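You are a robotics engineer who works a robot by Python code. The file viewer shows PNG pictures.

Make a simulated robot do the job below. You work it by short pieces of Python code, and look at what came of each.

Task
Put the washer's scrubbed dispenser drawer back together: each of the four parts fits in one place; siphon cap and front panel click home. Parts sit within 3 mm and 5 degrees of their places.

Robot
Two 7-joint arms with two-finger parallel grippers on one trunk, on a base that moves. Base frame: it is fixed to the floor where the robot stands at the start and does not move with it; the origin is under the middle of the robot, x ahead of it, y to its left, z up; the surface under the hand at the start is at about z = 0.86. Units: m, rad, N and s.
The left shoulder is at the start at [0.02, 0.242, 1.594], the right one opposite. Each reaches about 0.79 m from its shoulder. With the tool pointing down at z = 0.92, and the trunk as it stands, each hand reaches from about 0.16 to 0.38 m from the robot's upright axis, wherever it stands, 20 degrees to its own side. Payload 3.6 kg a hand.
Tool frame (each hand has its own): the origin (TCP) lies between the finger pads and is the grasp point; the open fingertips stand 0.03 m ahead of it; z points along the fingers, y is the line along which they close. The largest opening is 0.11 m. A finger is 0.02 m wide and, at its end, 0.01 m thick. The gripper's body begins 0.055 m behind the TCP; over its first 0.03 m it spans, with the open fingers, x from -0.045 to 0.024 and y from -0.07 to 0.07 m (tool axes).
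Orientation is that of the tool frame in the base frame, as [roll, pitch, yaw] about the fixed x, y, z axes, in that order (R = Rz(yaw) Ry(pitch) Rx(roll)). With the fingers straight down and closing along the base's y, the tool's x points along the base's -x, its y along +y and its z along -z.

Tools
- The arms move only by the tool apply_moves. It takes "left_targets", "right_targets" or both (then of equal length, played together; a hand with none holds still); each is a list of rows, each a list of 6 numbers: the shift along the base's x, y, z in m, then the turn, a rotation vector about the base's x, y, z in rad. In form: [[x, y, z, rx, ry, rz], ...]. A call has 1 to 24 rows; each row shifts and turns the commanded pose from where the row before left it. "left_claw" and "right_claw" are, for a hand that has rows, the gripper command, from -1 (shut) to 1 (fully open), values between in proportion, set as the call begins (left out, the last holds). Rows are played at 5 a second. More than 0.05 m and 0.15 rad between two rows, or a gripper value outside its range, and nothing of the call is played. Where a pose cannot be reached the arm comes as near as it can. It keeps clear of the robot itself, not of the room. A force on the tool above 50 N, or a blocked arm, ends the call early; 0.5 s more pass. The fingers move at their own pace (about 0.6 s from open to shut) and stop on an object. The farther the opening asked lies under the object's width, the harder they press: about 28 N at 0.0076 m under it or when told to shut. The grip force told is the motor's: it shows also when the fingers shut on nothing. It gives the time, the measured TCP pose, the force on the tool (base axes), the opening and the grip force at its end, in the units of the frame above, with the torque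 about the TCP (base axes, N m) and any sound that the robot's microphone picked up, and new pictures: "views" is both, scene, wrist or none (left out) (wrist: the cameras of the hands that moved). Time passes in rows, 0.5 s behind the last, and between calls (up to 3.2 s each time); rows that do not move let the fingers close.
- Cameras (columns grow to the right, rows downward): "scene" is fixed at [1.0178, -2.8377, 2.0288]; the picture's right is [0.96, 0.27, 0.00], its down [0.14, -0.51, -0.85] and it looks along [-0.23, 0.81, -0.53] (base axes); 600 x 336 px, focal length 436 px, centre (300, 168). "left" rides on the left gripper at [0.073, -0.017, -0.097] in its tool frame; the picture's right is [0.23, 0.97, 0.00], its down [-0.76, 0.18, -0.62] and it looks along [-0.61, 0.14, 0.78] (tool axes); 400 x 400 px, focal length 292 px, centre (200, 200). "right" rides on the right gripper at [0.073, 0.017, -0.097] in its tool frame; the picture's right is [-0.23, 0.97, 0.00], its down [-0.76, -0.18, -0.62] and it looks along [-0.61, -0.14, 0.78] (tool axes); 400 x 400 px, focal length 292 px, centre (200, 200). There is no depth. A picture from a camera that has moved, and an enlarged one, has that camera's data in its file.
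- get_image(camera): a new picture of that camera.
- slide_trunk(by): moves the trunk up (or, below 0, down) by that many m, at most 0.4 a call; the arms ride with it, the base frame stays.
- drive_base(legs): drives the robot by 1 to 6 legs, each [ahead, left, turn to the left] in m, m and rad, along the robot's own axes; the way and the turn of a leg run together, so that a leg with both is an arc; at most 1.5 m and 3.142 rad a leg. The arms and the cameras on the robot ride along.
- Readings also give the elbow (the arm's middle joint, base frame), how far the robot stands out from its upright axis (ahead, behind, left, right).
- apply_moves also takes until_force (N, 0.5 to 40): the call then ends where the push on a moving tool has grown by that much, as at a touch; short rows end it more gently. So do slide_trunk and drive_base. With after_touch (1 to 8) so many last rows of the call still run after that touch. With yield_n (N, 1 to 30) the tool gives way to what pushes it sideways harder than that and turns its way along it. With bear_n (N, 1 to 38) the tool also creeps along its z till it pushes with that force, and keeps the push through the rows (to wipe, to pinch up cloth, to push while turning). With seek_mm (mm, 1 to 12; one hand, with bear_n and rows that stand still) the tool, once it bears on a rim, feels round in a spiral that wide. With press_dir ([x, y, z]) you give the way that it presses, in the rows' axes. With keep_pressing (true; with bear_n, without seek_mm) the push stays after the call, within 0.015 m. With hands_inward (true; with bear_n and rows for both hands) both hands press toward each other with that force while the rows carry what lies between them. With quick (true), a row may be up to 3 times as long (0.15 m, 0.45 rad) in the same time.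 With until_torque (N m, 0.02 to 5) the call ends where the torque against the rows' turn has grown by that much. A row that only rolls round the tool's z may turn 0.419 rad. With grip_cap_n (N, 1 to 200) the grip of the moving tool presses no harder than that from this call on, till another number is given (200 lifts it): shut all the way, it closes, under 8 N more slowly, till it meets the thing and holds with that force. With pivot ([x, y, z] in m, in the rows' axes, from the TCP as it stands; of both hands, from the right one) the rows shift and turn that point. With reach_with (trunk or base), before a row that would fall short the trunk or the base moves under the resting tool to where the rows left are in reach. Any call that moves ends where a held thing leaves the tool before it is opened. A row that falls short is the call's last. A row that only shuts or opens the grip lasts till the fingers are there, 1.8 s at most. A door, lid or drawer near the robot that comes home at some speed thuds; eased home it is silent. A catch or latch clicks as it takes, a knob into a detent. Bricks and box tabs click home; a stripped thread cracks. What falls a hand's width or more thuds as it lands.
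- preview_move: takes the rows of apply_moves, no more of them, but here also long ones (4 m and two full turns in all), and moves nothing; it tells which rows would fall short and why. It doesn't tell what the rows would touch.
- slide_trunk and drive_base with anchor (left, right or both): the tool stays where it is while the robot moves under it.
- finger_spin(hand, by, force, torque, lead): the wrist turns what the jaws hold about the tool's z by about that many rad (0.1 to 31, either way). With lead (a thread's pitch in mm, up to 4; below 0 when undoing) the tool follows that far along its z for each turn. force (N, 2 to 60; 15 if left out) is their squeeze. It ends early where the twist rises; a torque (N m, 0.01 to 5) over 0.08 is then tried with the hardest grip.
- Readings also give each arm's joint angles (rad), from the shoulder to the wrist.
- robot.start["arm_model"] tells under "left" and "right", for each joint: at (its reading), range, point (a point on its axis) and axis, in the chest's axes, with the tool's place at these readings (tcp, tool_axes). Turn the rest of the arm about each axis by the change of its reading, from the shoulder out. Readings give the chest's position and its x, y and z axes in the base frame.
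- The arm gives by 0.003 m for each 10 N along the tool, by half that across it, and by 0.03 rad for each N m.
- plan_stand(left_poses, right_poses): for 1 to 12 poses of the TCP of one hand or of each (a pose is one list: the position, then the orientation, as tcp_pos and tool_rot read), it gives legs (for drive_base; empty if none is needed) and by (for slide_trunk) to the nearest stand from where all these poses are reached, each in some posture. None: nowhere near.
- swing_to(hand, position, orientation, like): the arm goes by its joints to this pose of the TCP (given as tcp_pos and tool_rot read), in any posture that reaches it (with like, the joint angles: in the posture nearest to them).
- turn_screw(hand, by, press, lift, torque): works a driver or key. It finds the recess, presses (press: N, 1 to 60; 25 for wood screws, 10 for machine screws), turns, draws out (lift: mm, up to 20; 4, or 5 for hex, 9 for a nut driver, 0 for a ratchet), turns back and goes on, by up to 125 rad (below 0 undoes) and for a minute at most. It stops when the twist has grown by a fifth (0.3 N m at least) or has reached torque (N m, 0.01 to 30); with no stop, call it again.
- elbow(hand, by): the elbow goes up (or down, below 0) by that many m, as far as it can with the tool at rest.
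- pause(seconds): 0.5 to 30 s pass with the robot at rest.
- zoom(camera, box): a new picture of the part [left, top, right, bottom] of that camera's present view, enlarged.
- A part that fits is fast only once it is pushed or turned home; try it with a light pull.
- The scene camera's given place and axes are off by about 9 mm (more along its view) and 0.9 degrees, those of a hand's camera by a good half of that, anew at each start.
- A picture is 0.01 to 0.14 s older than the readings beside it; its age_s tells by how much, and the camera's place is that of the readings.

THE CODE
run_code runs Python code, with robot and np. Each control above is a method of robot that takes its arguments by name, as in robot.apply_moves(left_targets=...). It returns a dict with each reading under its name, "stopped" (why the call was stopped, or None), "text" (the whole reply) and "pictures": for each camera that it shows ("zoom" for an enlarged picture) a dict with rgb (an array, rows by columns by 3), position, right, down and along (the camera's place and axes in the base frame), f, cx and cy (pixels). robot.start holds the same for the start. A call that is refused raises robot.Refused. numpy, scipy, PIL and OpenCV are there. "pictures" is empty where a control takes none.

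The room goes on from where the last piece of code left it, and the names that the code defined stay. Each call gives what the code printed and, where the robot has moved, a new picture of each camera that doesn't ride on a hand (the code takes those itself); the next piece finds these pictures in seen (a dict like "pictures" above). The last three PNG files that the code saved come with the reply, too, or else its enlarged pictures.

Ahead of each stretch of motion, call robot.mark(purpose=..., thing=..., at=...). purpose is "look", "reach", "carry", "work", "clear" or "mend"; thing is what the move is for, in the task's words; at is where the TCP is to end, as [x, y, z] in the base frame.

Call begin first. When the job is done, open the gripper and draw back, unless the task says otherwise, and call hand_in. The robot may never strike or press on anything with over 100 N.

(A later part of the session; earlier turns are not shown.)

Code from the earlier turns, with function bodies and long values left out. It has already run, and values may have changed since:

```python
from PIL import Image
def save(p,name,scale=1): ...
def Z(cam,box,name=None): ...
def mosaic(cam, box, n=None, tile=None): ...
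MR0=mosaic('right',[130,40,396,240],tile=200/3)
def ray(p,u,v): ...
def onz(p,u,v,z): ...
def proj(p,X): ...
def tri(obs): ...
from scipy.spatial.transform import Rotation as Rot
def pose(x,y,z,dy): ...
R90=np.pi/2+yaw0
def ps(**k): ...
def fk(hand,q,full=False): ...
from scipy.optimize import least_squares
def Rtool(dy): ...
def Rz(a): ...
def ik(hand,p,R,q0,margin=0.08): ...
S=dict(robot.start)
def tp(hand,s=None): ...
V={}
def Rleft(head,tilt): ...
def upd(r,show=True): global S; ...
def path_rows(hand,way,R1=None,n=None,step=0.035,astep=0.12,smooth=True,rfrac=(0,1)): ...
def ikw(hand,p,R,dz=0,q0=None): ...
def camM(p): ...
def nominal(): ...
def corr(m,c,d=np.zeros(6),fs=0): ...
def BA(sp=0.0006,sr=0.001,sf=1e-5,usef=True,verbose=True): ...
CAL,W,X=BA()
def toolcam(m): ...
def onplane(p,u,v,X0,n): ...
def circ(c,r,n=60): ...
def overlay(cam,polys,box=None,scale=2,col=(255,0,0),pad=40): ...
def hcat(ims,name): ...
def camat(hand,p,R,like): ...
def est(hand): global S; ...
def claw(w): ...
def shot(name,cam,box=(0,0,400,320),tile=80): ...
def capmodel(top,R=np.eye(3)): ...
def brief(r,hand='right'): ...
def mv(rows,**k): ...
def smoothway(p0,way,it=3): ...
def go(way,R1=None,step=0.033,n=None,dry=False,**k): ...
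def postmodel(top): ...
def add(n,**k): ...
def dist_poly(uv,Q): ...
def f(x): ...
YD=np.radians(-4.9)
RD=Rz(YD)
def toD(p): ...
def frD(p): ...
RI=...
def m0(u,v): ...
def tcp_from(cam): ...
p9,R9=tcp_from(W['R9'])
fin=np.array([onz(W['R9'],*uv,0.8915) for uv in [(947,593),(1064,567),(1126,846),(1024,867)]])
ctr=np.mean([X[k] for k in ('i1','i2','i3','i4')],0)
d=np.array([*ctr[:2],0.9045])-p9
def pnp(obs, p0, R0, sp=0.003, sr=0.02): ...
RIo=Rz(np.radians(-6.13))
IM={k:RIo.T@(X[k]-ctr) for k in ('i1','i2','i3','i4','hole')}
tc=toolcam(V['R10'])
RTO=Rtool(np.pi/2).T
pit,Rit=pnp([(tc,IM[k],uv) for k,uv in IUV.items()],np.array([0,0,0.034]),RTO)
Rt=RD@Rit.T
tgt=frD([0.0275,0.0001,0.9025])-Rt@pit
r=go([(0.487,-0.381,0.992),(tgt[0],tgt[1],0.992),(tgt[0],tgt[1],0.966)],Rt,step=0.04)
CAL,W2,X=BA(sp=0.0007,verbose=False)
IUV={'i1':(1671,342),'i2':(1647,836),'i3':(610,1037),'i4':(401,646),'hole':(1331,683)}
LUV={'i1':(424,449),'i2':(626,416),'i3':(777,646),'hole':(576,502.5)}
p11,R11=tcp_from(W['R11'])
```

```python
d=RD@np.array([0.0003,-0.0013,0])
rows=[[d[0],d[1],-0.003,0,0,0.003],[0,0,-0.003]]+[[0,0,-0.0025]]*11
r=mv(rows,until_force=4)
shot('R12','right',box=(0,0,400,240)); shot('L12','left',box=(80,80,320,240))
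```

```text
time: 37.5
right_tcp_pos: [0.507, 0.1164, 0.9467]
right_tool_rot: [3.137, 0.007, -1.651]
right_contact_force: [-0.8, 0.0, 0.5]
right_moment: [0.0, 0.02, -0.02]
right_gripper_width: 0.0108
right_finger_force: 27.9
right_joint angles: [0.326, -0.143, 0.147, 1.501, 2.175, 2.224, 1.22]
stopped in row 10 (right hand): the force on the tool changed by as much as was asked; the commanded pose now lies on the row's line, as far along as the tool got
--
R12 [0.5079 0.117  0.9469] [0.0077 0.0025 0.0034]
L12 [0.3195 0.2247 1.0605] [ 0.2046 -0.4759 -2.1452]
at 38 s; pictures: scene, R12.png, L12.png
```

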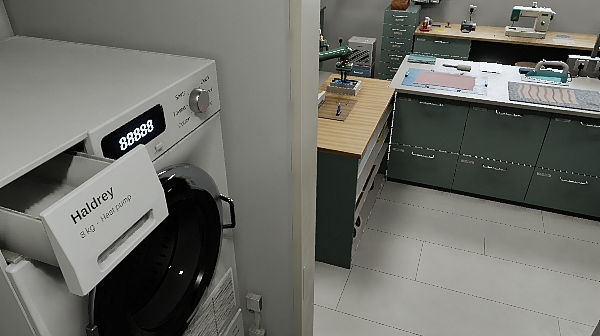

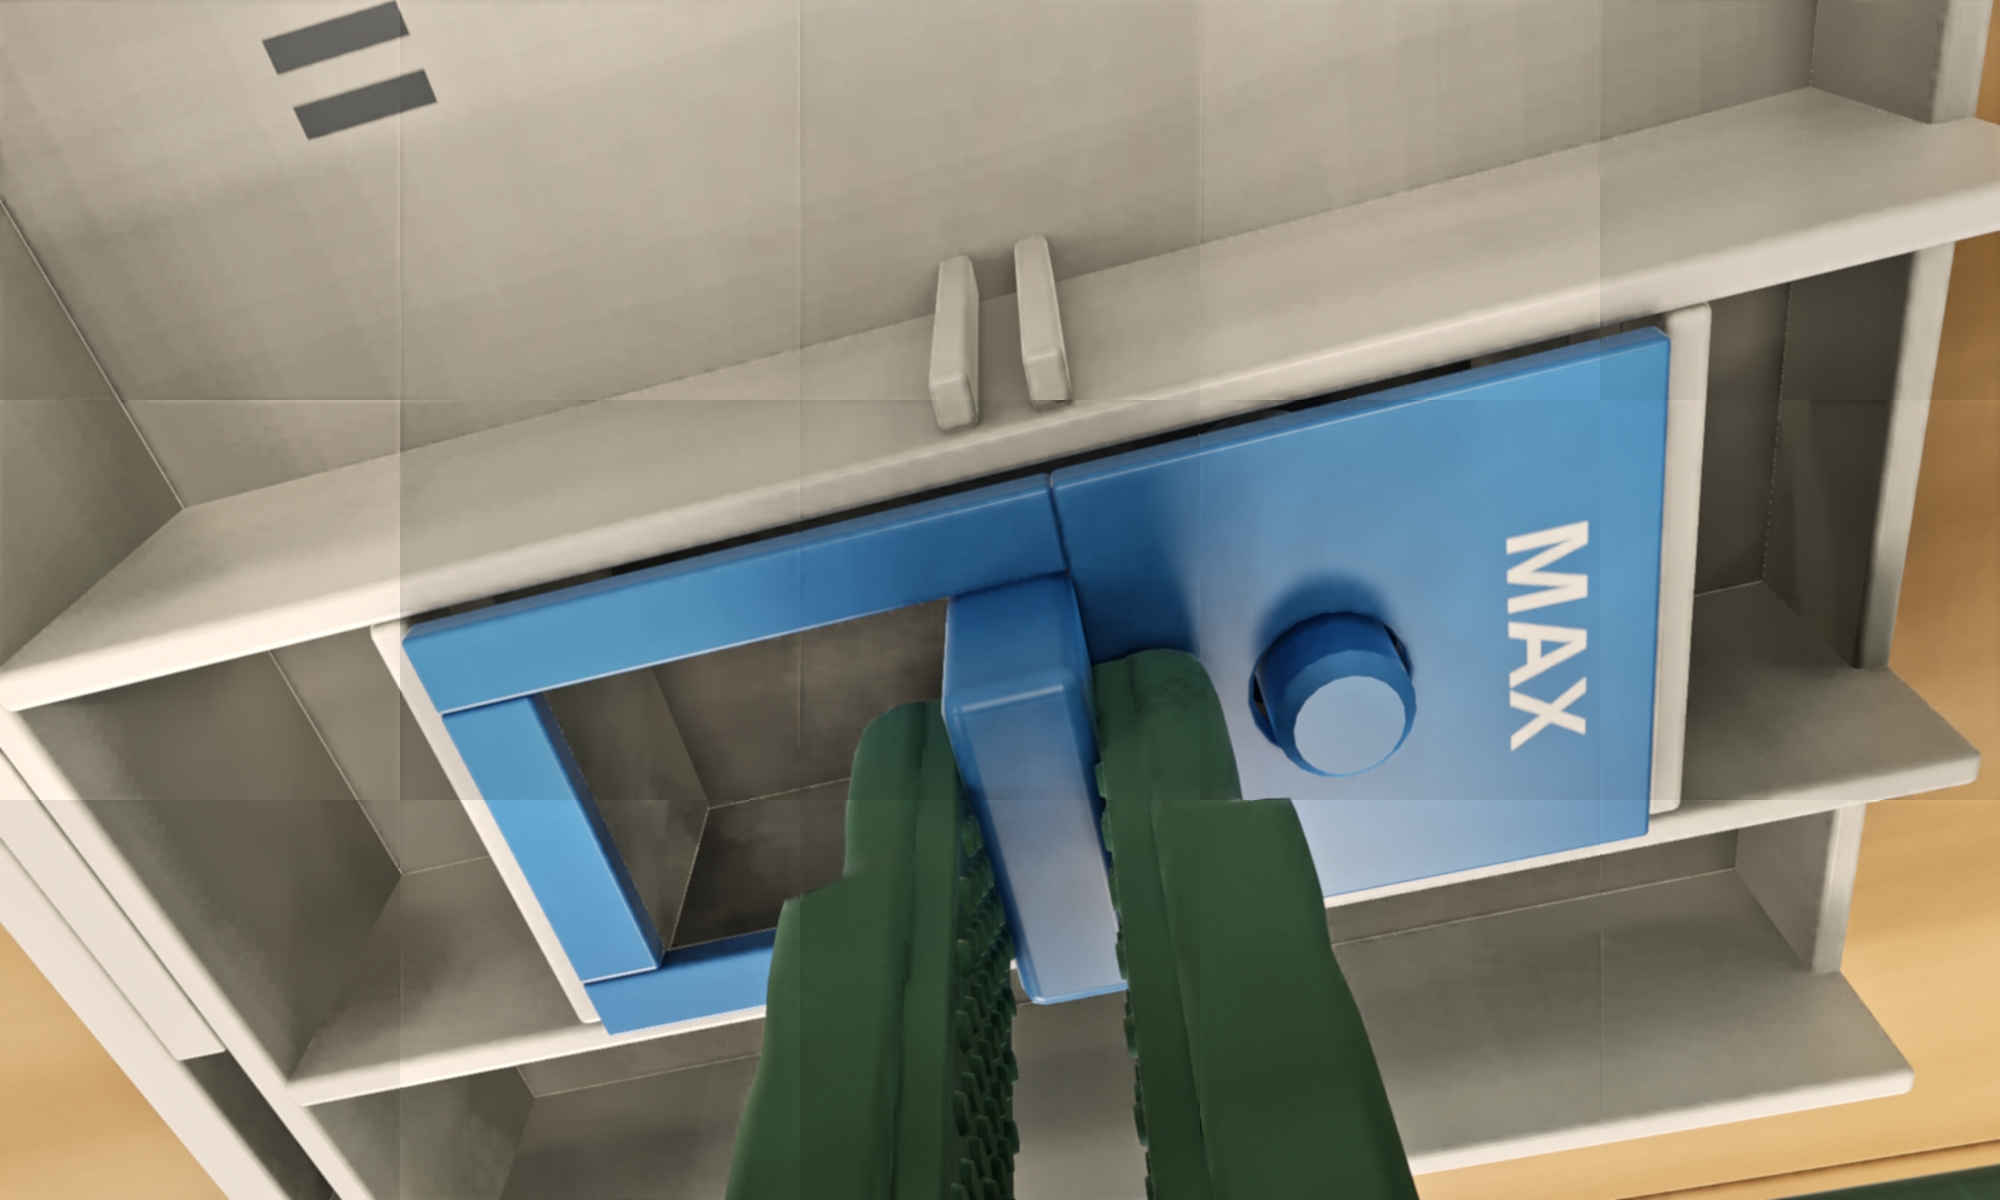

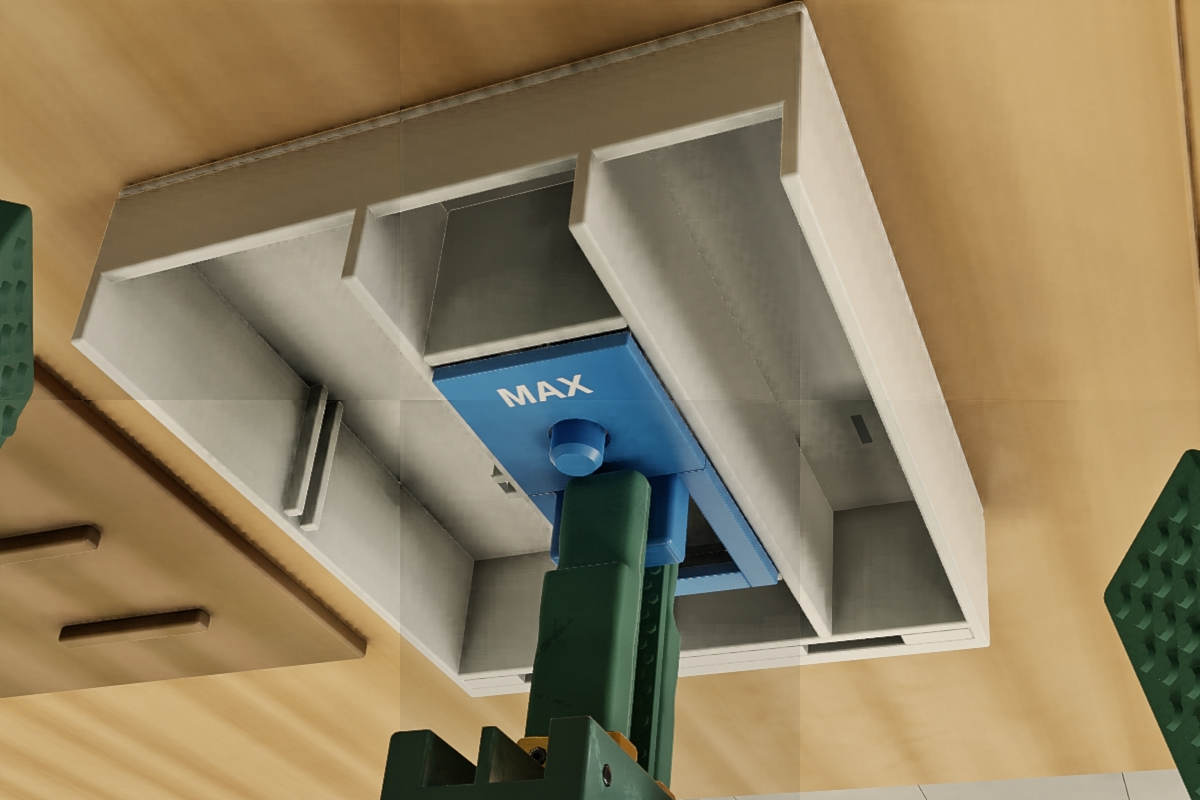

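```python
add('IIa',R12=(336,37.5)); add('IIb',R12=(365.5,104)); add('f4',R12=(185,509)); add('f2',R12=(709,807)); add('f6',R12=(536,1097))
add('s2a',R12=(226,1051),L12=(804,646)); add('s2b',R12=(181,1060),L12=(807,652)); add('f9',R12=(1811,86)); add('f10',R12=(1762,581)); add('f11',R12=(1735,869)); add('f12',R12=(401,875))
add('s2c',L12=(905,642)); add('s2d',L12=(901,635)); add('f5',L12=(473,560)); add('f7',L12=(833,511)); add('f8',L12=(447,212)); add('I',L12=(862,429.5)); add('dr1',L12=(470,696))
CAL,W2,X=BA(sp=0.0007,verbose=False); W.update(W2); OD=np.array([*X['post'][:2],0])
IUV={'i1':(1670,341),'i2':(1647,835),'i3':(609,1036),'i4':(401,646)}
LUV={'i1':(432,379),'i2':(629,343),'i3':(778,585)}
p12,R12=tcp_from(W['R12']); print('tcp',p12)
for obs in ([(W['R12'],IM[k],uv) for k,uv in IUV.items()],[(W['R12'],IM[k],uv) for k,uv in IUV.items()]+[(W['L12'],IM[k],uv) for k,uv in LUV.items()]):
    pi_,Ri_=pnp(obs,p12+R12@pit,R12@Rit)
    print(toD(pi_),Rot.from_matrix(RD.T@Ri_).as_rotvec(),{k:toD(pi_+Ri_@IM[k]) for k in IM})
kt=tri([(W['R12'],1350,724),(W['L12'],575.5,464)]); print(toD(kt[0]),kt)
def crop(n,c,h=70,s=5):
    return Image.fromarray(V[n]['rgb']).crop((c[0]-h,c[1]-h,c[0]+h,c[1]+h)).resize((2*h*s,2*h*s),Image.BICUBIC)
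hcat([crop('R12',(420,640),60,4),crop('R12',(1655,335),60,4),crop('R12',(605,1010),60,4),crop('R12',(1650,815),60,4)],'a.png')
hcat([crop('L12',(440,370),40,6),crop('L12',(625,335),40,6),crop('L12',(770,575),40,6)],'b.png')
```

```text
cost 45.939244224370356 rms 0.6550762260071876
L [-0.0022 -0.0027  0.0026  0.0007  0.005   0.0019 -0.    ] [0.0003 0.0007 0.0011 0.0019 0.0015 0.0014 0.    ]
R [-0.0054  0.0018  0.0036  0.0002  0.0006  0.0078 -0.    ] [0.0004 0.0007 0.001  0.002  0.002  0.0015 0.    ]
g [-0.0004  0.001  -0.0004]
tcp [0.5078 0.1174 0.9463]
res [ 0.6 -0.9 -1.5  1.   1.5  0.4 -0.5 -0.3]
[0.0275 0.0007 0.9128] [0.0024 0.0004 0.0006] {'i1': array([-0.0301, -0.0243,  0.9126]), 'i2': array([-0.03  ,  0.0256,  0.9128]), 'i3': array([0.0851, 0.0256, 0.9127]), 'i4': array([ 0.0852, -0.0242,  0.913 ]), 'hole': array([0.0003, 0.0005, 0.9127])}
res [ 0.8 -1.9  0.   2.6  0.4  0.8 -2.5 -0.3  0.6 -1.1  0.4 -1.9  1.5 -3.3]
[0.0277 0.0005 0.9131] [0.0048 0.0055 0.0027] {'i1': array([-0.0299, -0.0246,  0.9132]), 'i2': array([-0.0299,  0.0254,  0.9135]), 'i3': array([0.0852, 0.0256, 0.9128]), 'i4': array([ 0.0854, -0.0242,  0.913 ]), 'hole': array([0.0005, 0.0003, 0.9131])}
[ 0.0004 -0.0002  0.9222] (array([0.4794, 0.1187, 0.9222]), [array([-0.5,  1. ]), array([-0.4, -0.2])])
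at 38 s; pictures: a.png, b.png
```

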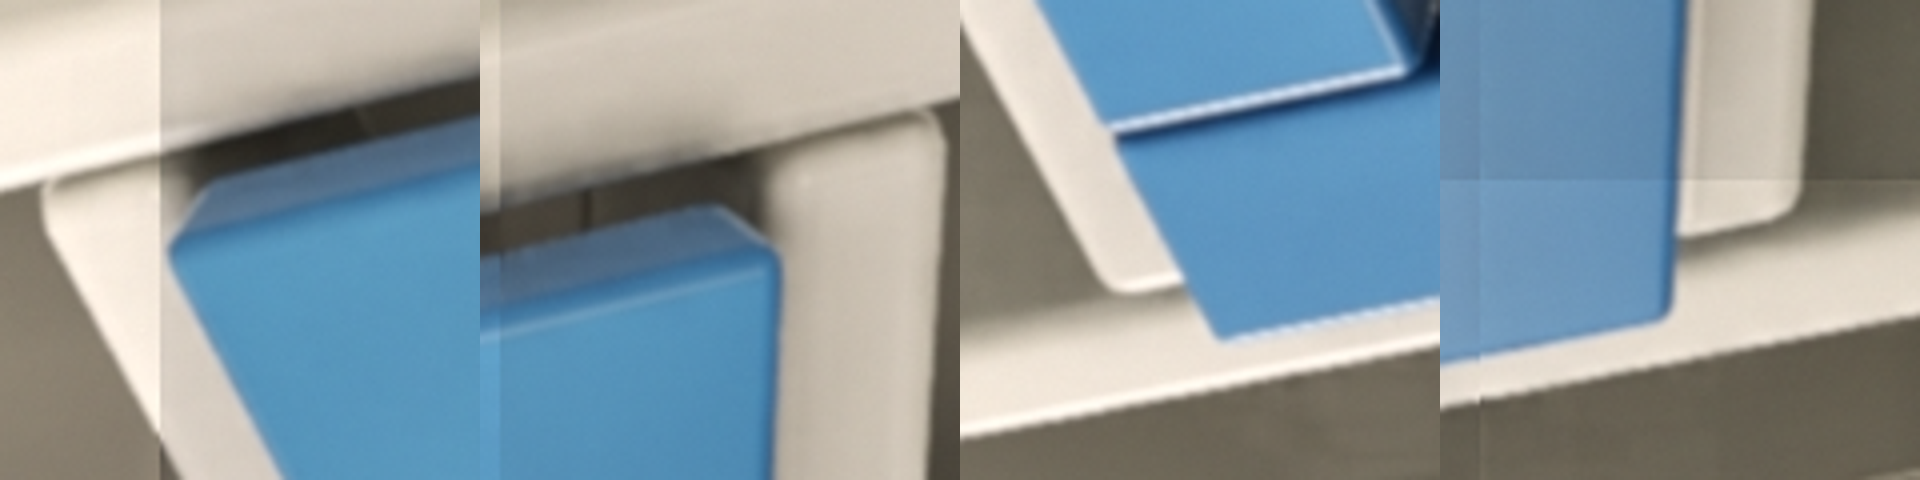

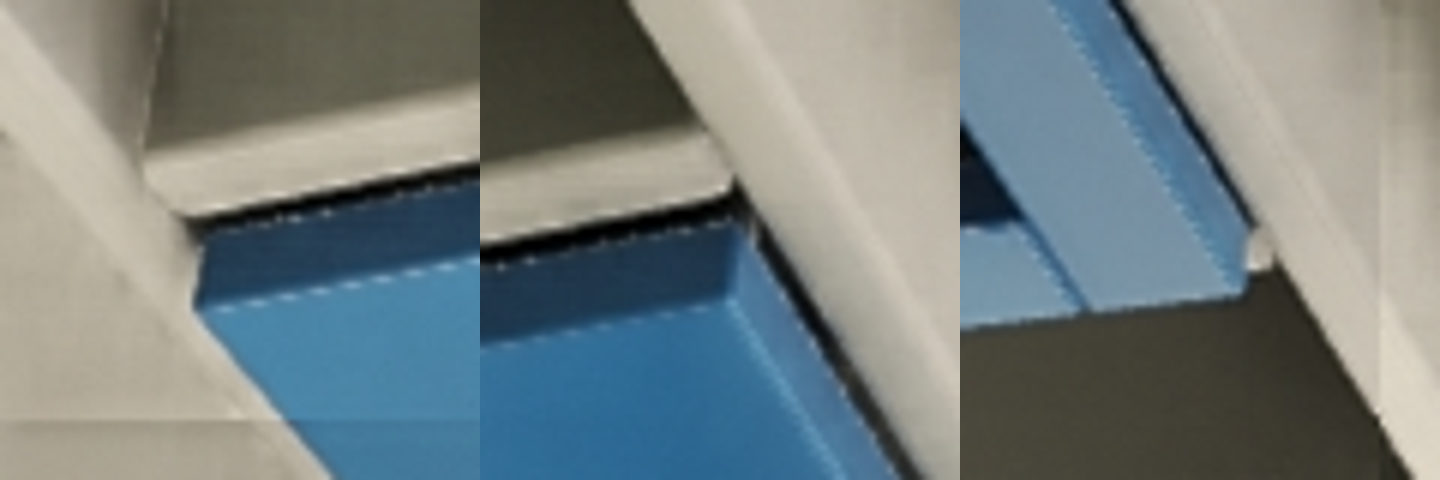

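```python
d=RD@np.array([-0.0004,-0.0007,0])
robot.mark(purpose='carry',thing='MAX insert (drawer part)',at=[0.5073,0.1167,0.936])
rows=[[d[0],d[1],0],[0,0,-0.001]]+[[0,0,-0.002]]*7
r=mv(rows,until_force=5)
shot('R13','right',box=(0,0,400,240)); shot('L13','left',box=(80,80,320,240))
```

```text
time: 39.9
right_tcp_pos: [0.5087, 0.1157, 0.9364]
right_tool_rot: [3.141, 0.007, -1.649]
right_contact_force: [0.3, 0.0, 1.4]
right_moment: [-0.09, -0.09, -0.01]
right_gripper_width: 0.0108
right_finger_force: 27.9
right_joint angles: [0.323, -0.155, 0.166, 1.475, 2.19, 2.168, 1.239]
stopped in row 9 (right hand): the force on the tool changed by as much as was asked; the commanded pose now lies on the row's line, as far along as the tool got
--
R13 [0.5081 0.1157 0.9369] [ 0.0058 -0.0002  0.0049]
L13 [0.3196 0.2246 1.0603] [ 0.2033 -0.4763 -2.1454]
at 40 s; pictures: scene, R13.png, L13.png
```

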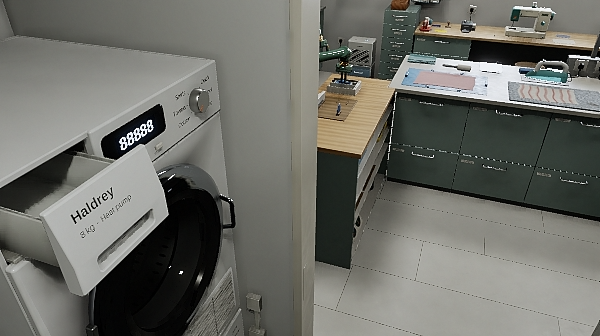

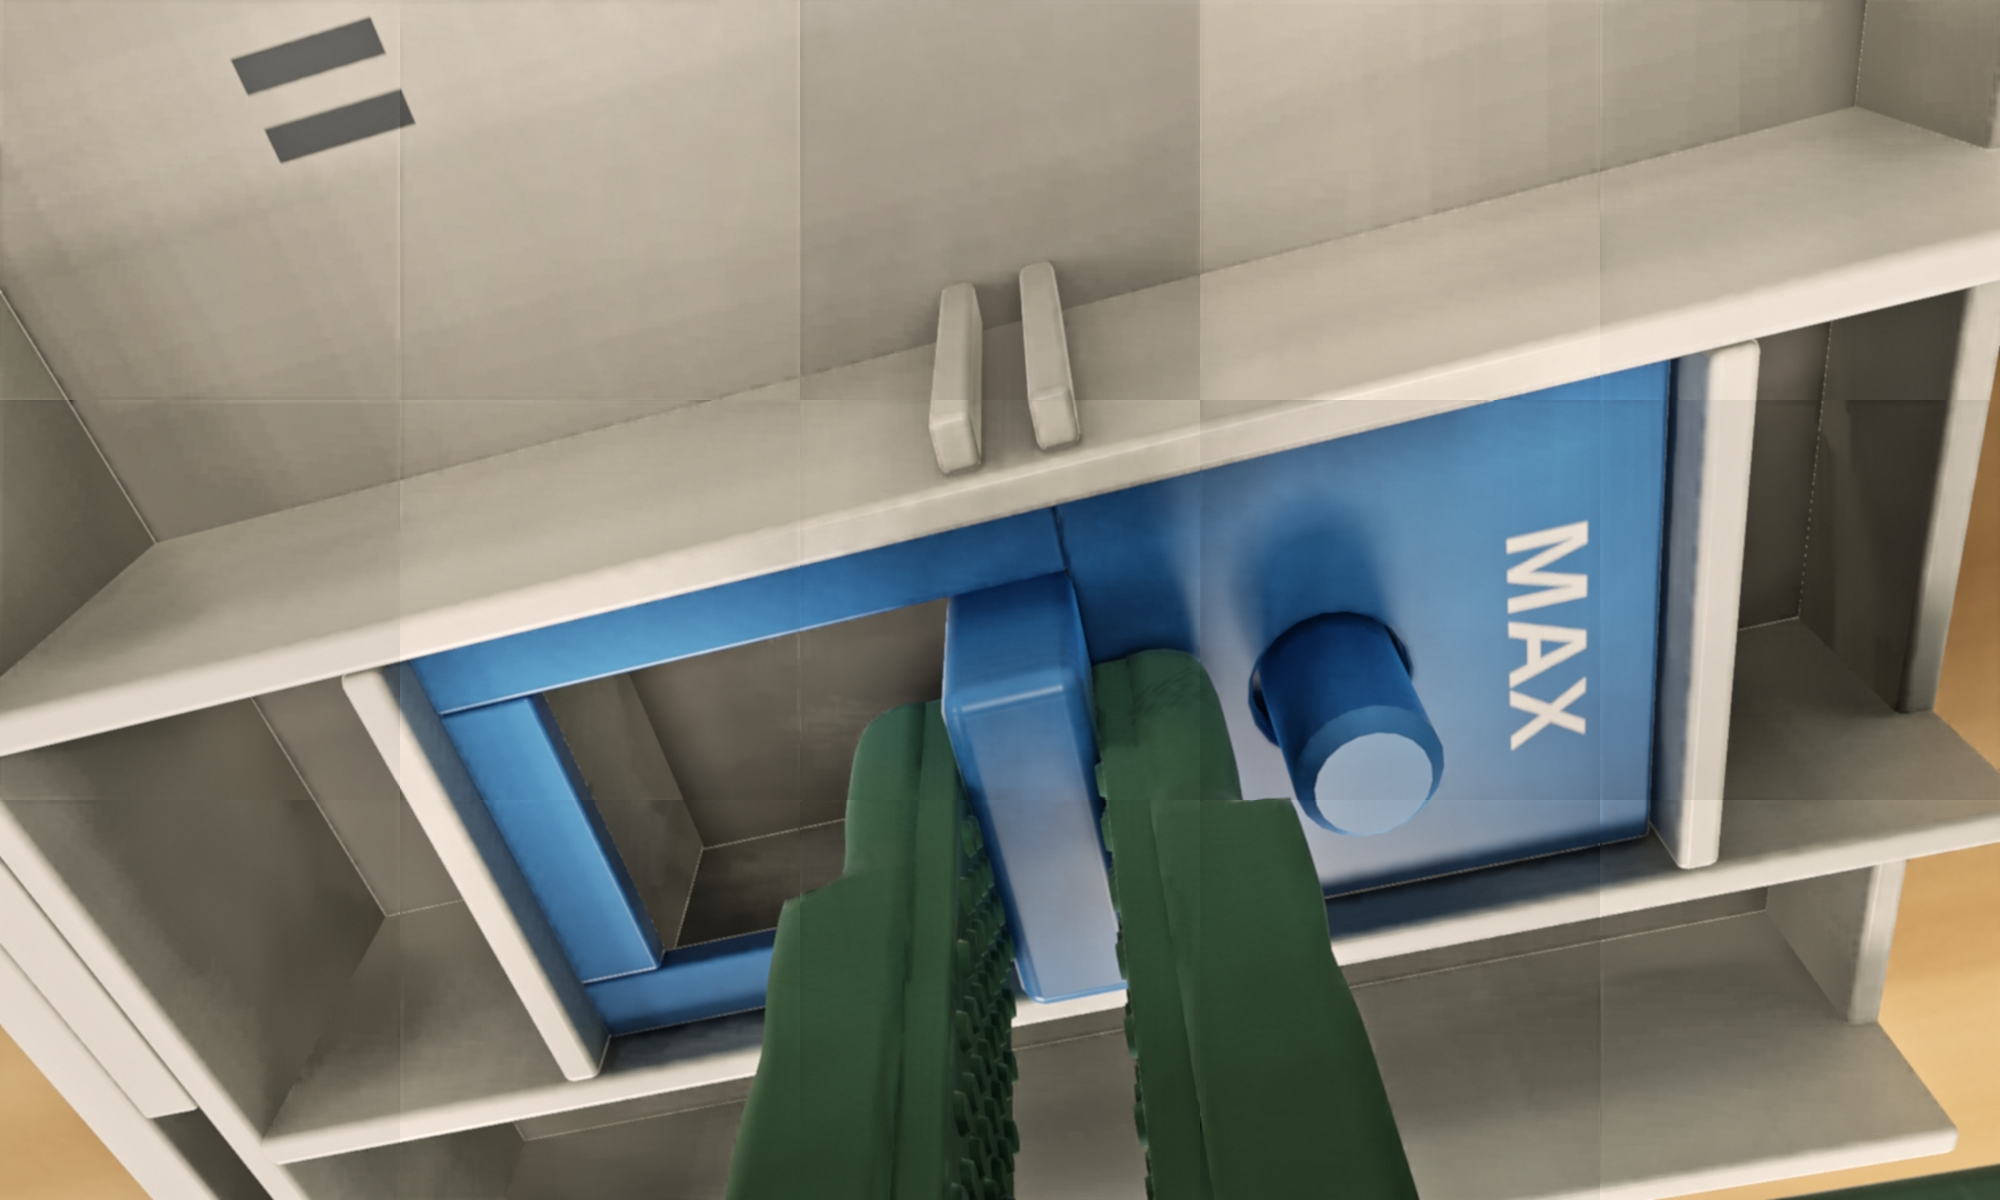

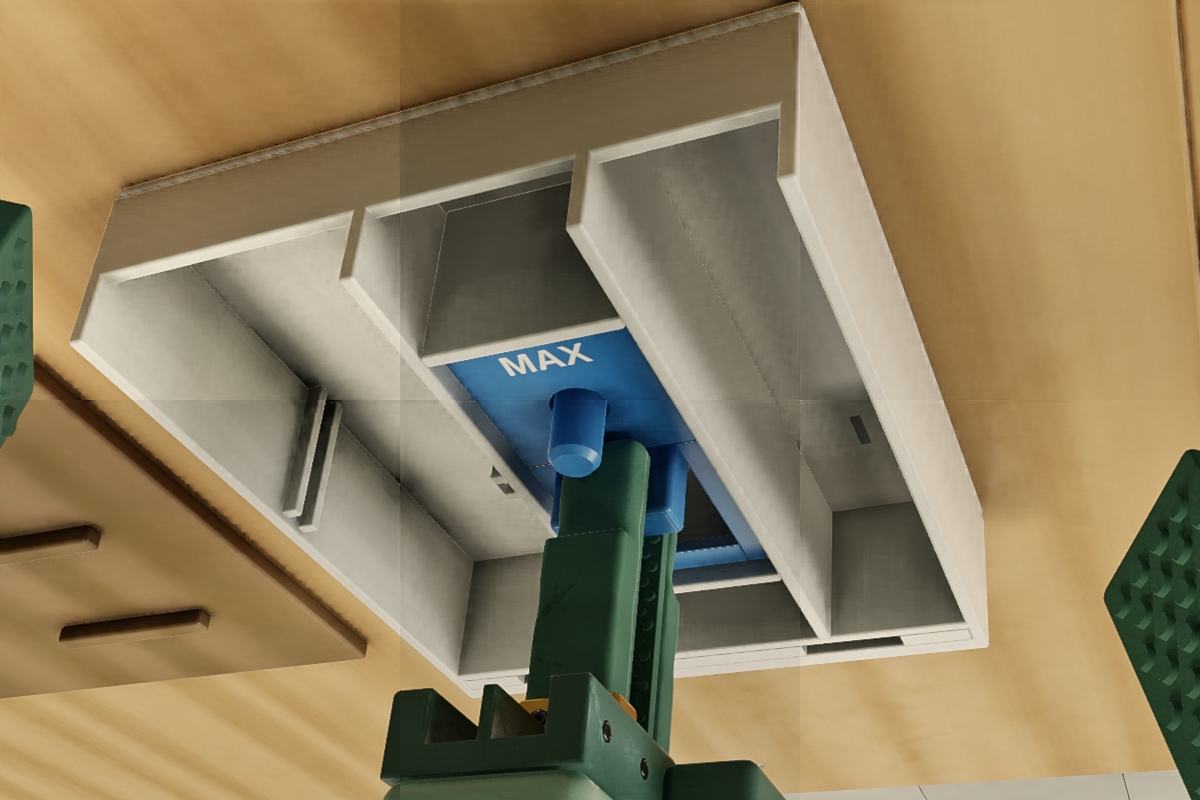

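```python
WM={**W['R0'],'rgb':MR0['rgb'],'f':MR0['f'],'cx':MR0['cx']+0.2,'cy':MR0['cy']+0.5}
a=onz(WM,360,1060,0.911); b=onz(WM,655,1027,0.911); print(a,b,np.linalg.norm(b-a),np.degrees(np.arctan2(-(b-a)[0],(b-a)[1])),X['fl1'],X['fl2'])
yf=np.arctan2(-(b-a)[0],(b-a)[1]); fc=(a+b)/2+Rz(yf)@[0.002,0,0]; print(fc,onz(WM,434,1118,0.9325),onz(WM,588,1101,0.9325))
robot.mark(purpose='clear',thing='MAX insert (drawer part)',at=[0.508,0.116,0.937])
r=mv([[0,0,0]],right_claw=claw(0.0165))
p,_=est('right')
if r['right_gripper_width']>0.014:
    robot.mark(purpose='reach',thing='divider flap (drawer part)',at=[float(fc[0]),float(fc[1]),0.944])
    RF=Rtool(np.pi/2+yf)
    r=go([(p[0],p[1],0.99),(fc[0],fc[1]+0.01,0.995),(fc[0],fc[1],0.974)],RF,step=0.042)
    if r: shot('R14','right',box=(80,0,320,240)); shot('L14','left',box=(80,80,320,240))
```

```text
[ 0.5615 -0.3754  0.911 ] [ 0.568  -0.3044  0.911 ] 0.07126448131215711 -5.2066085448283665 [ 0.5612 -0.3753  0.9111] [ 0.5652 -0.3758  0.9111]
[ 0.5668 -0.3401  0.911 ] [ 0.5645 -0.358   0.9325] [ 0.5677 -0.3223  0.9325]
time: 40.5
right_tcp_pos: [0.5072, 0.1164, 0.9354]
right_tool_rot: [3.139, 0.003, -1.653]
right_contact_force: [0.1, 0.1, -0.3]
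right_mean force: [-0.02, 0.03, 0.66]
right_moment: [-0.01, -0.01, -0.03]
right_gripper_width: 0.0171
right_finger_force: 0.0
right_joint angles: [0.319, -0.155, 0.166, 1.478, 2.19, 2.168, 1.241]
--
14 rows; every row is in reach
time: 43.7
right_tcp_pos: [0.5671, -0.3397, 0.9726]
right_tool_rot: [3.141, 0.008, -1.66]
right_contact_force: [-0.1, 0.2, -0.2]
right_moment: [-0.01, -0.04, 0.01]
right_gripper_width: 0.0171
right_finger_force: 0.0
right_joint angles: [0.321, 0.52, 0.948, 1.127, 2.452, 2.135, 0.386]
--
R14 [ 0.5681 -0.3401  0.9728] [ 0.008   0.0003 -0.005 ]
L14 [0.3197 0.2246 1.0602] [ 0.2028 -0.4751 -2.1456]
at 44 s; pictures: scene, R14.png, L14.png
```

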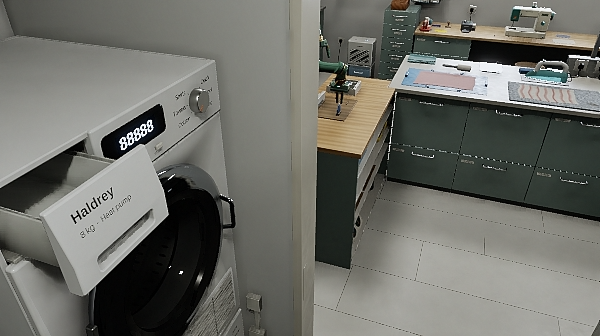

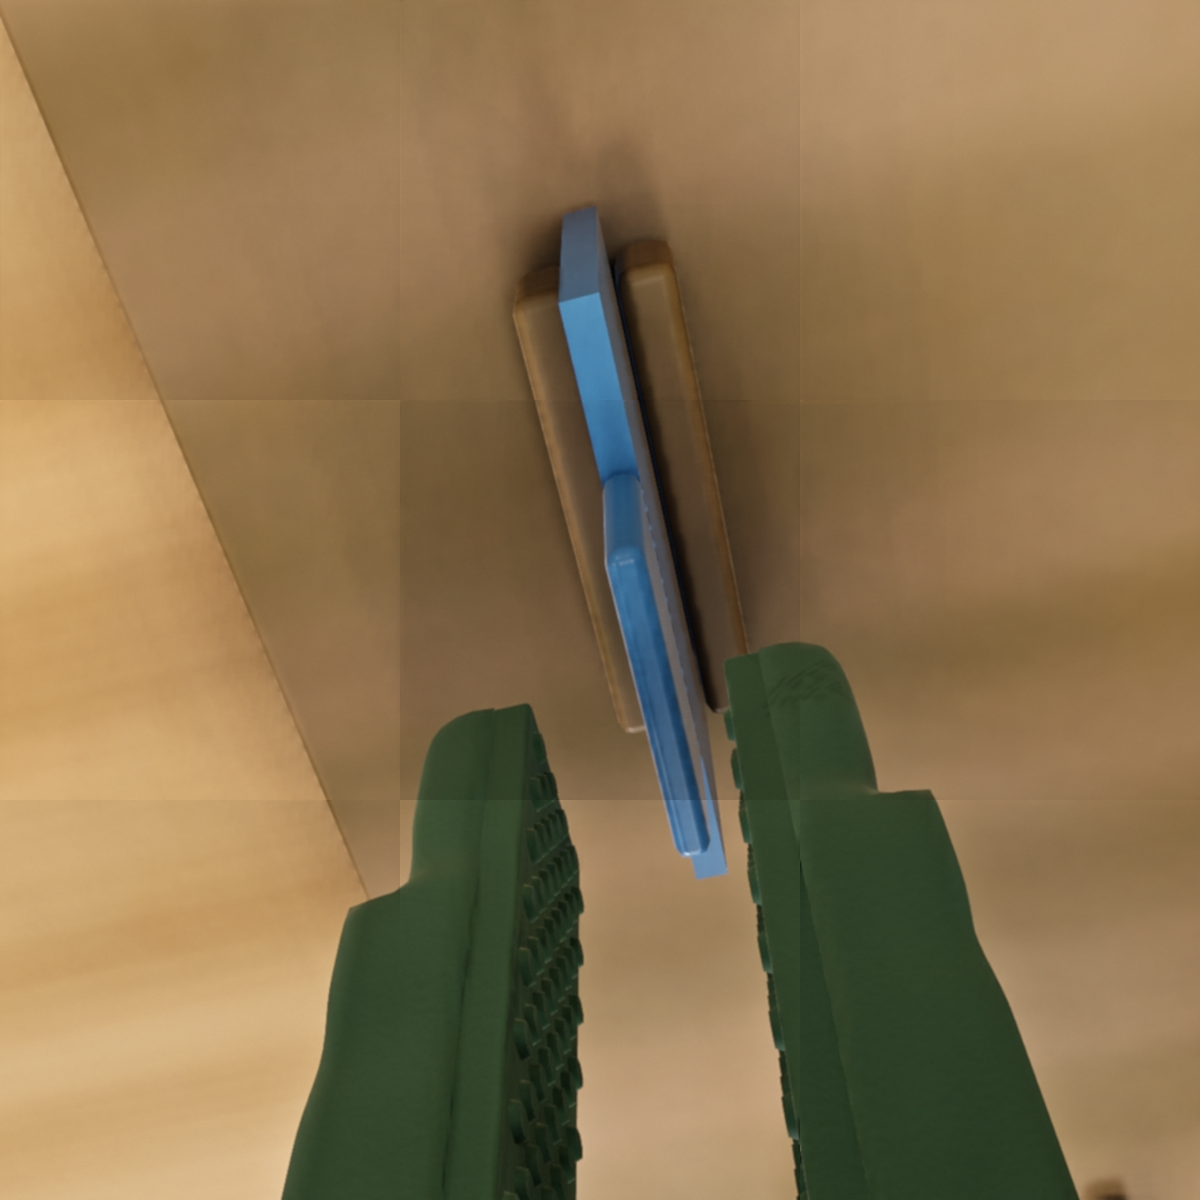

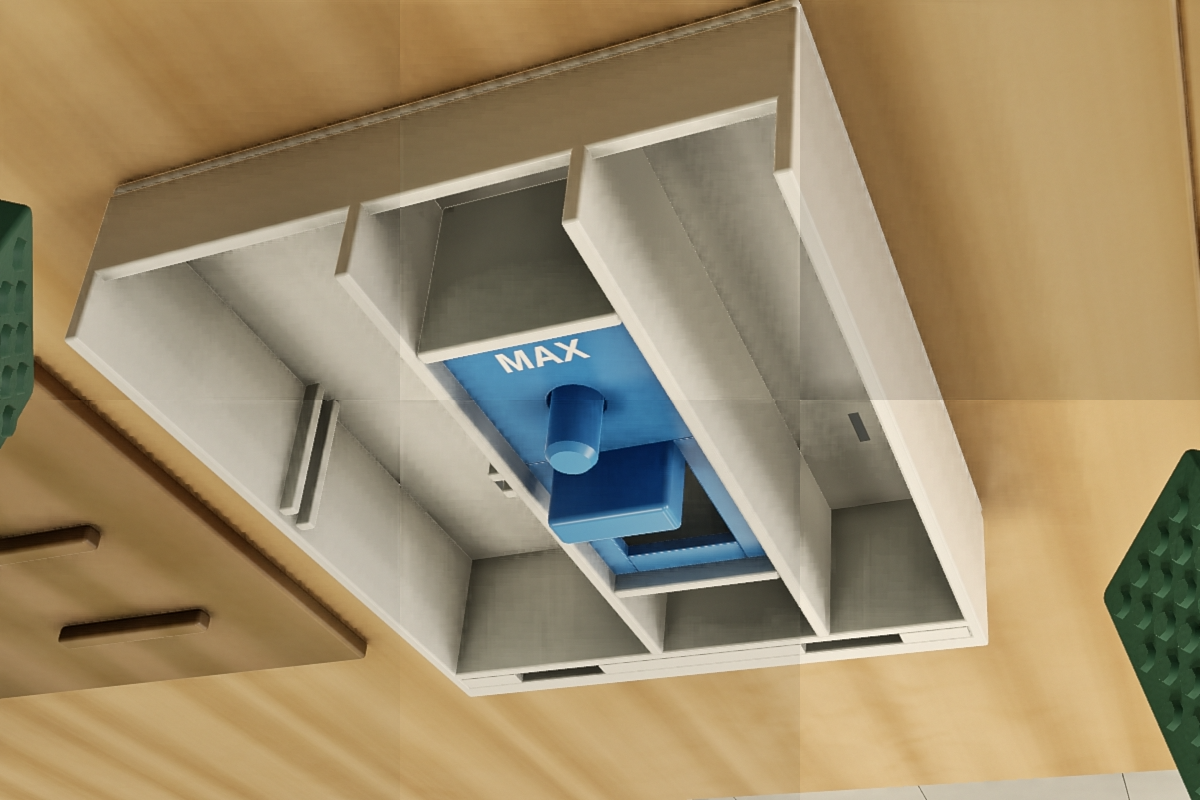

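```python
import cv2
add('fl1',R14=(599,293)); add('fl2',R14=(559,302)); add('fl4',R14=(726,873),R0=m0(655,1027)); add('fl5',R14=(697,880),R0=m0(655,1039)); add('fl3',R14=(597,209))
CAL,W2,X=BA(sp=0.0007,verbose=False); W.update(W2); OD=np.array([*X['post'][:2],0])
for k in ('fl1','fl2','fl3','fl4','fl5'): print(k,X[k])
fc=np.mean([X[k] for k in ('fl1','fl2','fl4','fl5')],0); e=X['fl4']+X['fl5']-X['fl1']-X['fl2']; yf=np.arctan2(-e[0],e[1]); print(fc,np.degrees(yf),np.linalg.norm(e)/2)
p14,R14=tcp_from(W['R14']); RF=Rtool(np.pi/2+yf); print(p14,Rot.from_matrix(R14@RF.T).as_rotvec())
DM={k:toD(X[k]) for k in X}   # drawer model points
def track(a,b,uv,h=22,s=16,off=(0,0)):
    A=cv2.cvtColor(V[a]['rgb'],cv2.COLOR_RGB2GRAY).astype(np.float32);B=cv2.cvtColor(V[b]['rgb'],cv2.COLOR_RGB2GRAY).astype(np.float32)
    u,v=int(round(uv[0])),int(round(uv[1])); ou=int(round(V[b]['cx']-V[a]['cx']))+off[0]; ov=int(round(V[b]['cy']-V[a]['cy']))+off[1]
    c=cv2.matchTemplate(B[v+ov-h-s:v+ov+h+s,u+ou-h-s:u+ou+h+s],A[v-h:v+h,u-h:u+h],cv2.TM_CCOEFF_NORMED)
    j,i=np.unravel_index(c.argmax(),c.shape); i=int(np.clip(i,1,2*s-1)); j=int(np.clip(j,1,2*s-1))
    sub=lambda l,m,r_:(l-r_)/(2*(l-2*m+r_))
    return np.array([uv[0]+ou+i-s+sub(*c[j,i-1:i+2]),uv[1]+ov+j-s+sub(*c[j-1:j+2,i])]),c.max()
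STAT=[((97,535),0.868),((205,618),0.868),((64,635),0.868),((360,650),0.866)]
DRW=[((120,190),0.862),((76,338),0.909),((349,275),0.909),((578,222),0.909),((792,176),0.909),((473,560),0.865),((834,511),0.865),((862,429),0.865),((470,692),0.909),((985,642),0.909),((300,515),0.906),((902,638),0.909)]
def drawer_pose(name,ref='L11'):
    c0=W[ref]; st=[(onz(c0,*uv,z),*track(ref,name,uv)) for uv,z in STAT]; dr=[(toD(onz(c0,*uv,z)),*track(ref,name,uv)) for uv,z in DRW]
    st=[x for x in st if x[2]>0.9]; dr=[x for x in dr if x[2]>0.85]
    base={**V[name],**{k:c0[k] for k in ('position','right','down','along')}}
    def f(x):
        c=corr(base,np.zeros(6),x[3:]); R=Rz(YD+x[2]); o=OD+[x[0],x[1],0]
        return np.r_[np.concatenate([proj(c,P_)-uv for P_,uv,_ in st]+[proj(c,o+R@P_)-uv for P_,uv,_ in dr])/0.3,x[3:]/np.array([3e-4]*3+[7e-4]*3)]
    s=least_squares(f,np.zeros(9),x_scale=1e-3,loss='soft_l1'); x=s.x
    print('drawer shift',x[:3],'n',len(st),len(dr),'rms',np.sqrt(np.mean(s.fun[:-6]**2))*0.3)
    W[name]=corr(base,np.zeros(6),x[3:]); return OD+[x[0],x[1],0],Rz(YD+x[2])
for n in ('L3','L12','L13','L14'): ODn,RDn=drawer_pose(n)
```

```text
cost 47.01604420339199 rms 0.651643404907552
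L [-0.0022 -0.0027  0.0026  0.0007  0.0049  0.0019 -0.    ] [0.0003 0.0007 0.0011 0.0019 0.0015 0.0014 0.    ]
R [-0.0054  0.0019  0.0036  0.0004  0.0007  0.0079 -0.    ] [0.0004 0.0007 0.001  0.002  0.002  0.0015 0.    ]
g [-0.0004  0.001  -0.0005]
fl1 [ 0.5611 -0.3752  0.9111]
fl2 [ 0.5651 -0.3757  0.9112]
fl3 [ 0.5612 -0.3751  0.8694]
fl4 [ 0.5676 -0.3045  0.9112]
fl5 [ 0.5714 -0.3049  0.9114]
[ 0.5663 -0.3401  0.9112] -5.176931550963783 0.07109854294999238
[ 0.5683 -0.3404  0.9729] [0.0078 0.0002 0.0015]
drawer shift [-0.0006  0.0004 -0.0009] n 4 11 rms 0.26903875893803914
drawer shift [ 0.0003 -0.0005  0.0019] n 4 12 rms 0.17335714988534426
drawer shift [ 0.0003 -0.0011  0.0031] n 4 11 rms 0.3250414995536895
drawer shift [-0.0012 -0.001   0.005 ] n 4 11 rms 0.12438176849429056
at 44 s; pictures: none, as the robot has not moved
```

```python
d=np.array([fc[0],fc[1],0.941])-p14; rv=Rot.from_matrix(RF@R14.T).as_rotvec(); print(d,rv)
r=mv([[d[0],d[1],-0.008,*rv],[0,0,-0.014],[0,0,d[2]+0.022]])
if not r['stopped'] and np.linalg.norm(r['right_contact_force'])<3:
    r=mv([[0,0,0]],right_claw=-1)
    shot('R15','right',box=(80,0,320,240))
```

```text
[-0.002   0.0003 -0.0319] [-0.0078 -0.0002 -0.0015]
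time: 44.8
right_tcp_pos: [0.5663, -0.3404, 0.9415]
right_tool_rot: [-3.139, -0.001, -1.66]
right_contact_force: [-0.5, -0.5, -0.7]
right_moment: [-0.01, 0.02, 0.01]
right_gripper_width: 0.0171
right_finger_force: 0.2
right_joint angles: [0.351, 0.489, 0.998, 1.04, 2.464, 1.977, 0.431]
--
time: 45.4
right_tcp_pos: [0.5661, -0.3405, 0.9414]
right_tool_rot: [-3.14, 0.0, -1.669]
right_contact_force: [0.3, 0.1, 1.5]
right_mean force: [0.0, -0.24, 0.37]
right_moment: [-0.02, 0.02, 0.02]
right_gripper_width: 0.0029
right_finger_force: 28.2
right_joint angles: [0.351, 0.487, 1.002, 1.042, 2.463, 1.977, 0.438]
--
R15 [ 0.5662 -0.3402  0.9415] [-0.0001 -0.0013 -0.0144]
at 45 s; pictures: scene, R15.png
```

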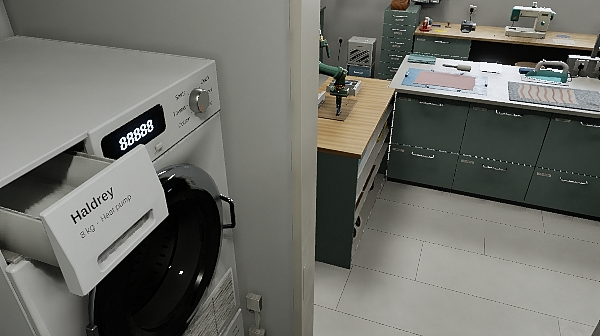

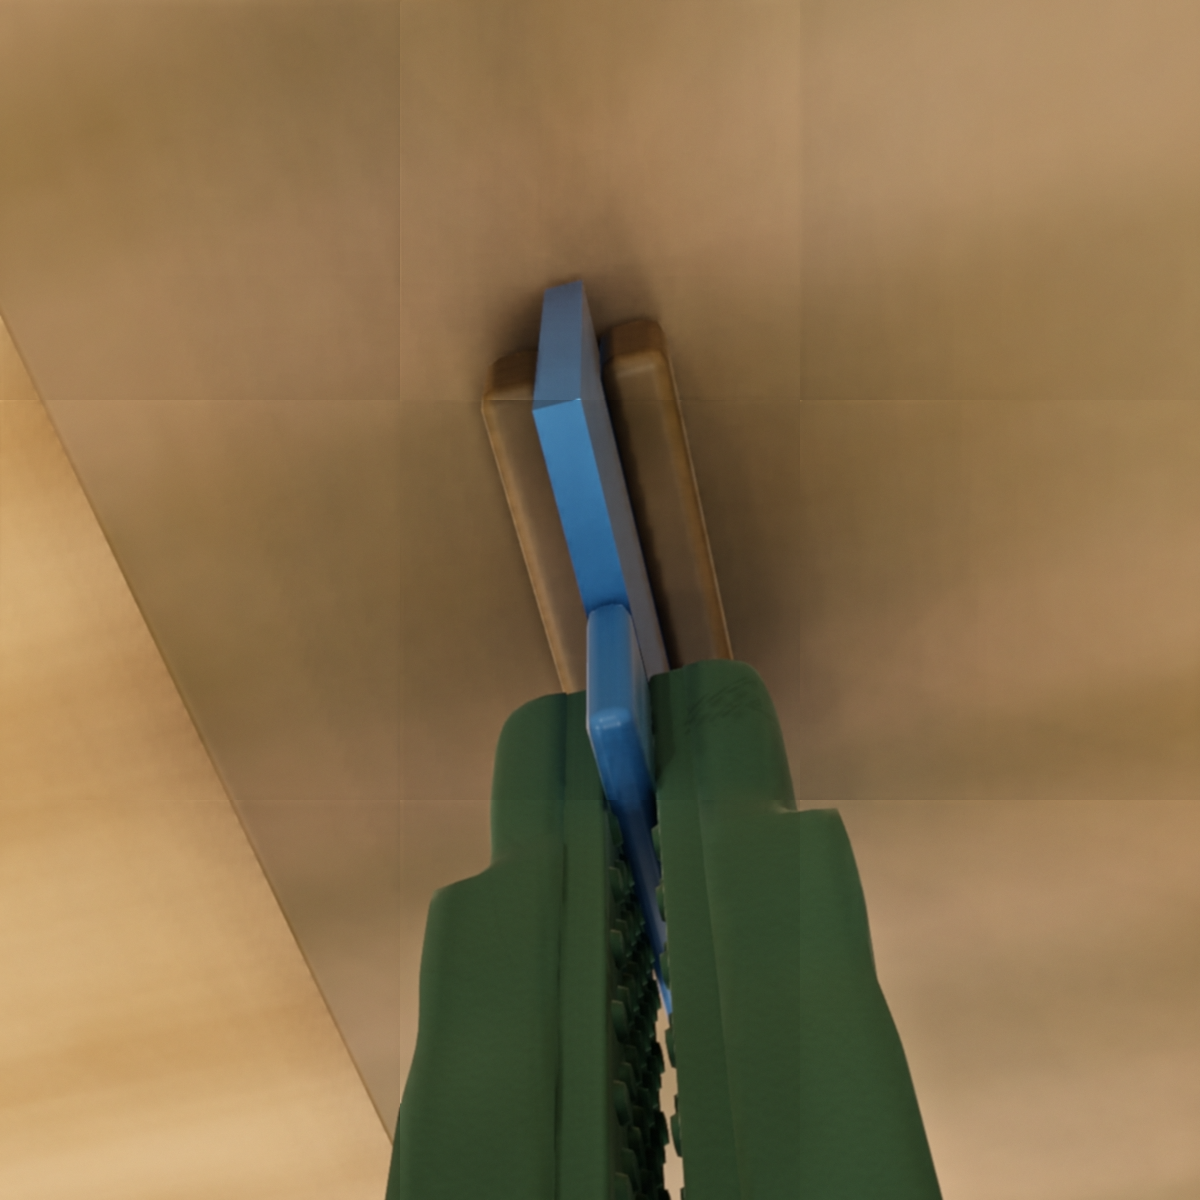

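```python
print('ribs +y',[toD(onz(W['R12'],*uv,0.9055)) for uv in [(969,373),(979,420),(1022,356),(1033,402)]])
print('ribs -y',[toD(onz(W['R1'],*uv,0.906)) for uv in [(1068,1015),(1088,1012)]],[toD(onz(W['L0'],*uv,0.906)) for uv in [(925,924),(919,941)]])
tgt=ODn+RDn@np.array([0.0255,-0.0655,0.9395]); Rt=RDn@Rtool(np.pi/2); print(tgt)
p,R=tp('right')
S['right_tool_rot']=Rot.from_matrix(Rz(0.005)@R).as_euler('xyz')  # wrist play: commanded yaw lies mid-play
robot.mark(purpose='carry',thing='divider flap (drawer part)',at=[float(x) for x in tgt])
r=go([(p[0],p[1],1.008),(tgt[0],tgt[1],1.008),(tgt[0],tgt[1],0.9905)],Rt,step=0.037)
if r: shot('R16','right',box=(0,0,400,240)); shot('L16','left',box=(80,80,320,240))
```

```text
ribs +y [array([ 0.0279, -0.0334,  0.9055]), array([ 0.028 , -0.0293,  0.9055]), array([ 0.023 , -0.0337,  0.9055]), array([ 0.0229, -0.0297,  0.9055])]
ribs -y [array([ 0.0284, -0.0957,  0.906 ]), array([ 0.0228, -0.0954,  0.906 ])] [array([ 0.0235, -0.0961,  0.906 ]), array([ 0.0292, -0.096 ,  0.906 ])]
[0.4979 0.0506 0.9395]
14 rows; every row is in reach
time: 48.8
right_tcp_pos: [0.4966, 0.0494, 0.9903]
right_tool_rot: [3.14, -0.001, -1.658]
right_contact_force: [-0.6, 0.3, -0.5]
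right_moment: [0.02, -0.01, -0.03]
right_gripper_width: 0.0029
right_finger_force: 28.2
right_joint angles: [0.23, -0.028, 0.169, 1.785, 1.993, 2.621, 0.881]
--
R16 [0.4968 0.0495 0.9909] [-0.0007  0.0016 -0.0028]
L16 [0.3198 0.2246 1.0603] [ 0.2032 -0.4764 -2.1454]
at 49 s; pictures: scene, R16.png, L16.png
```

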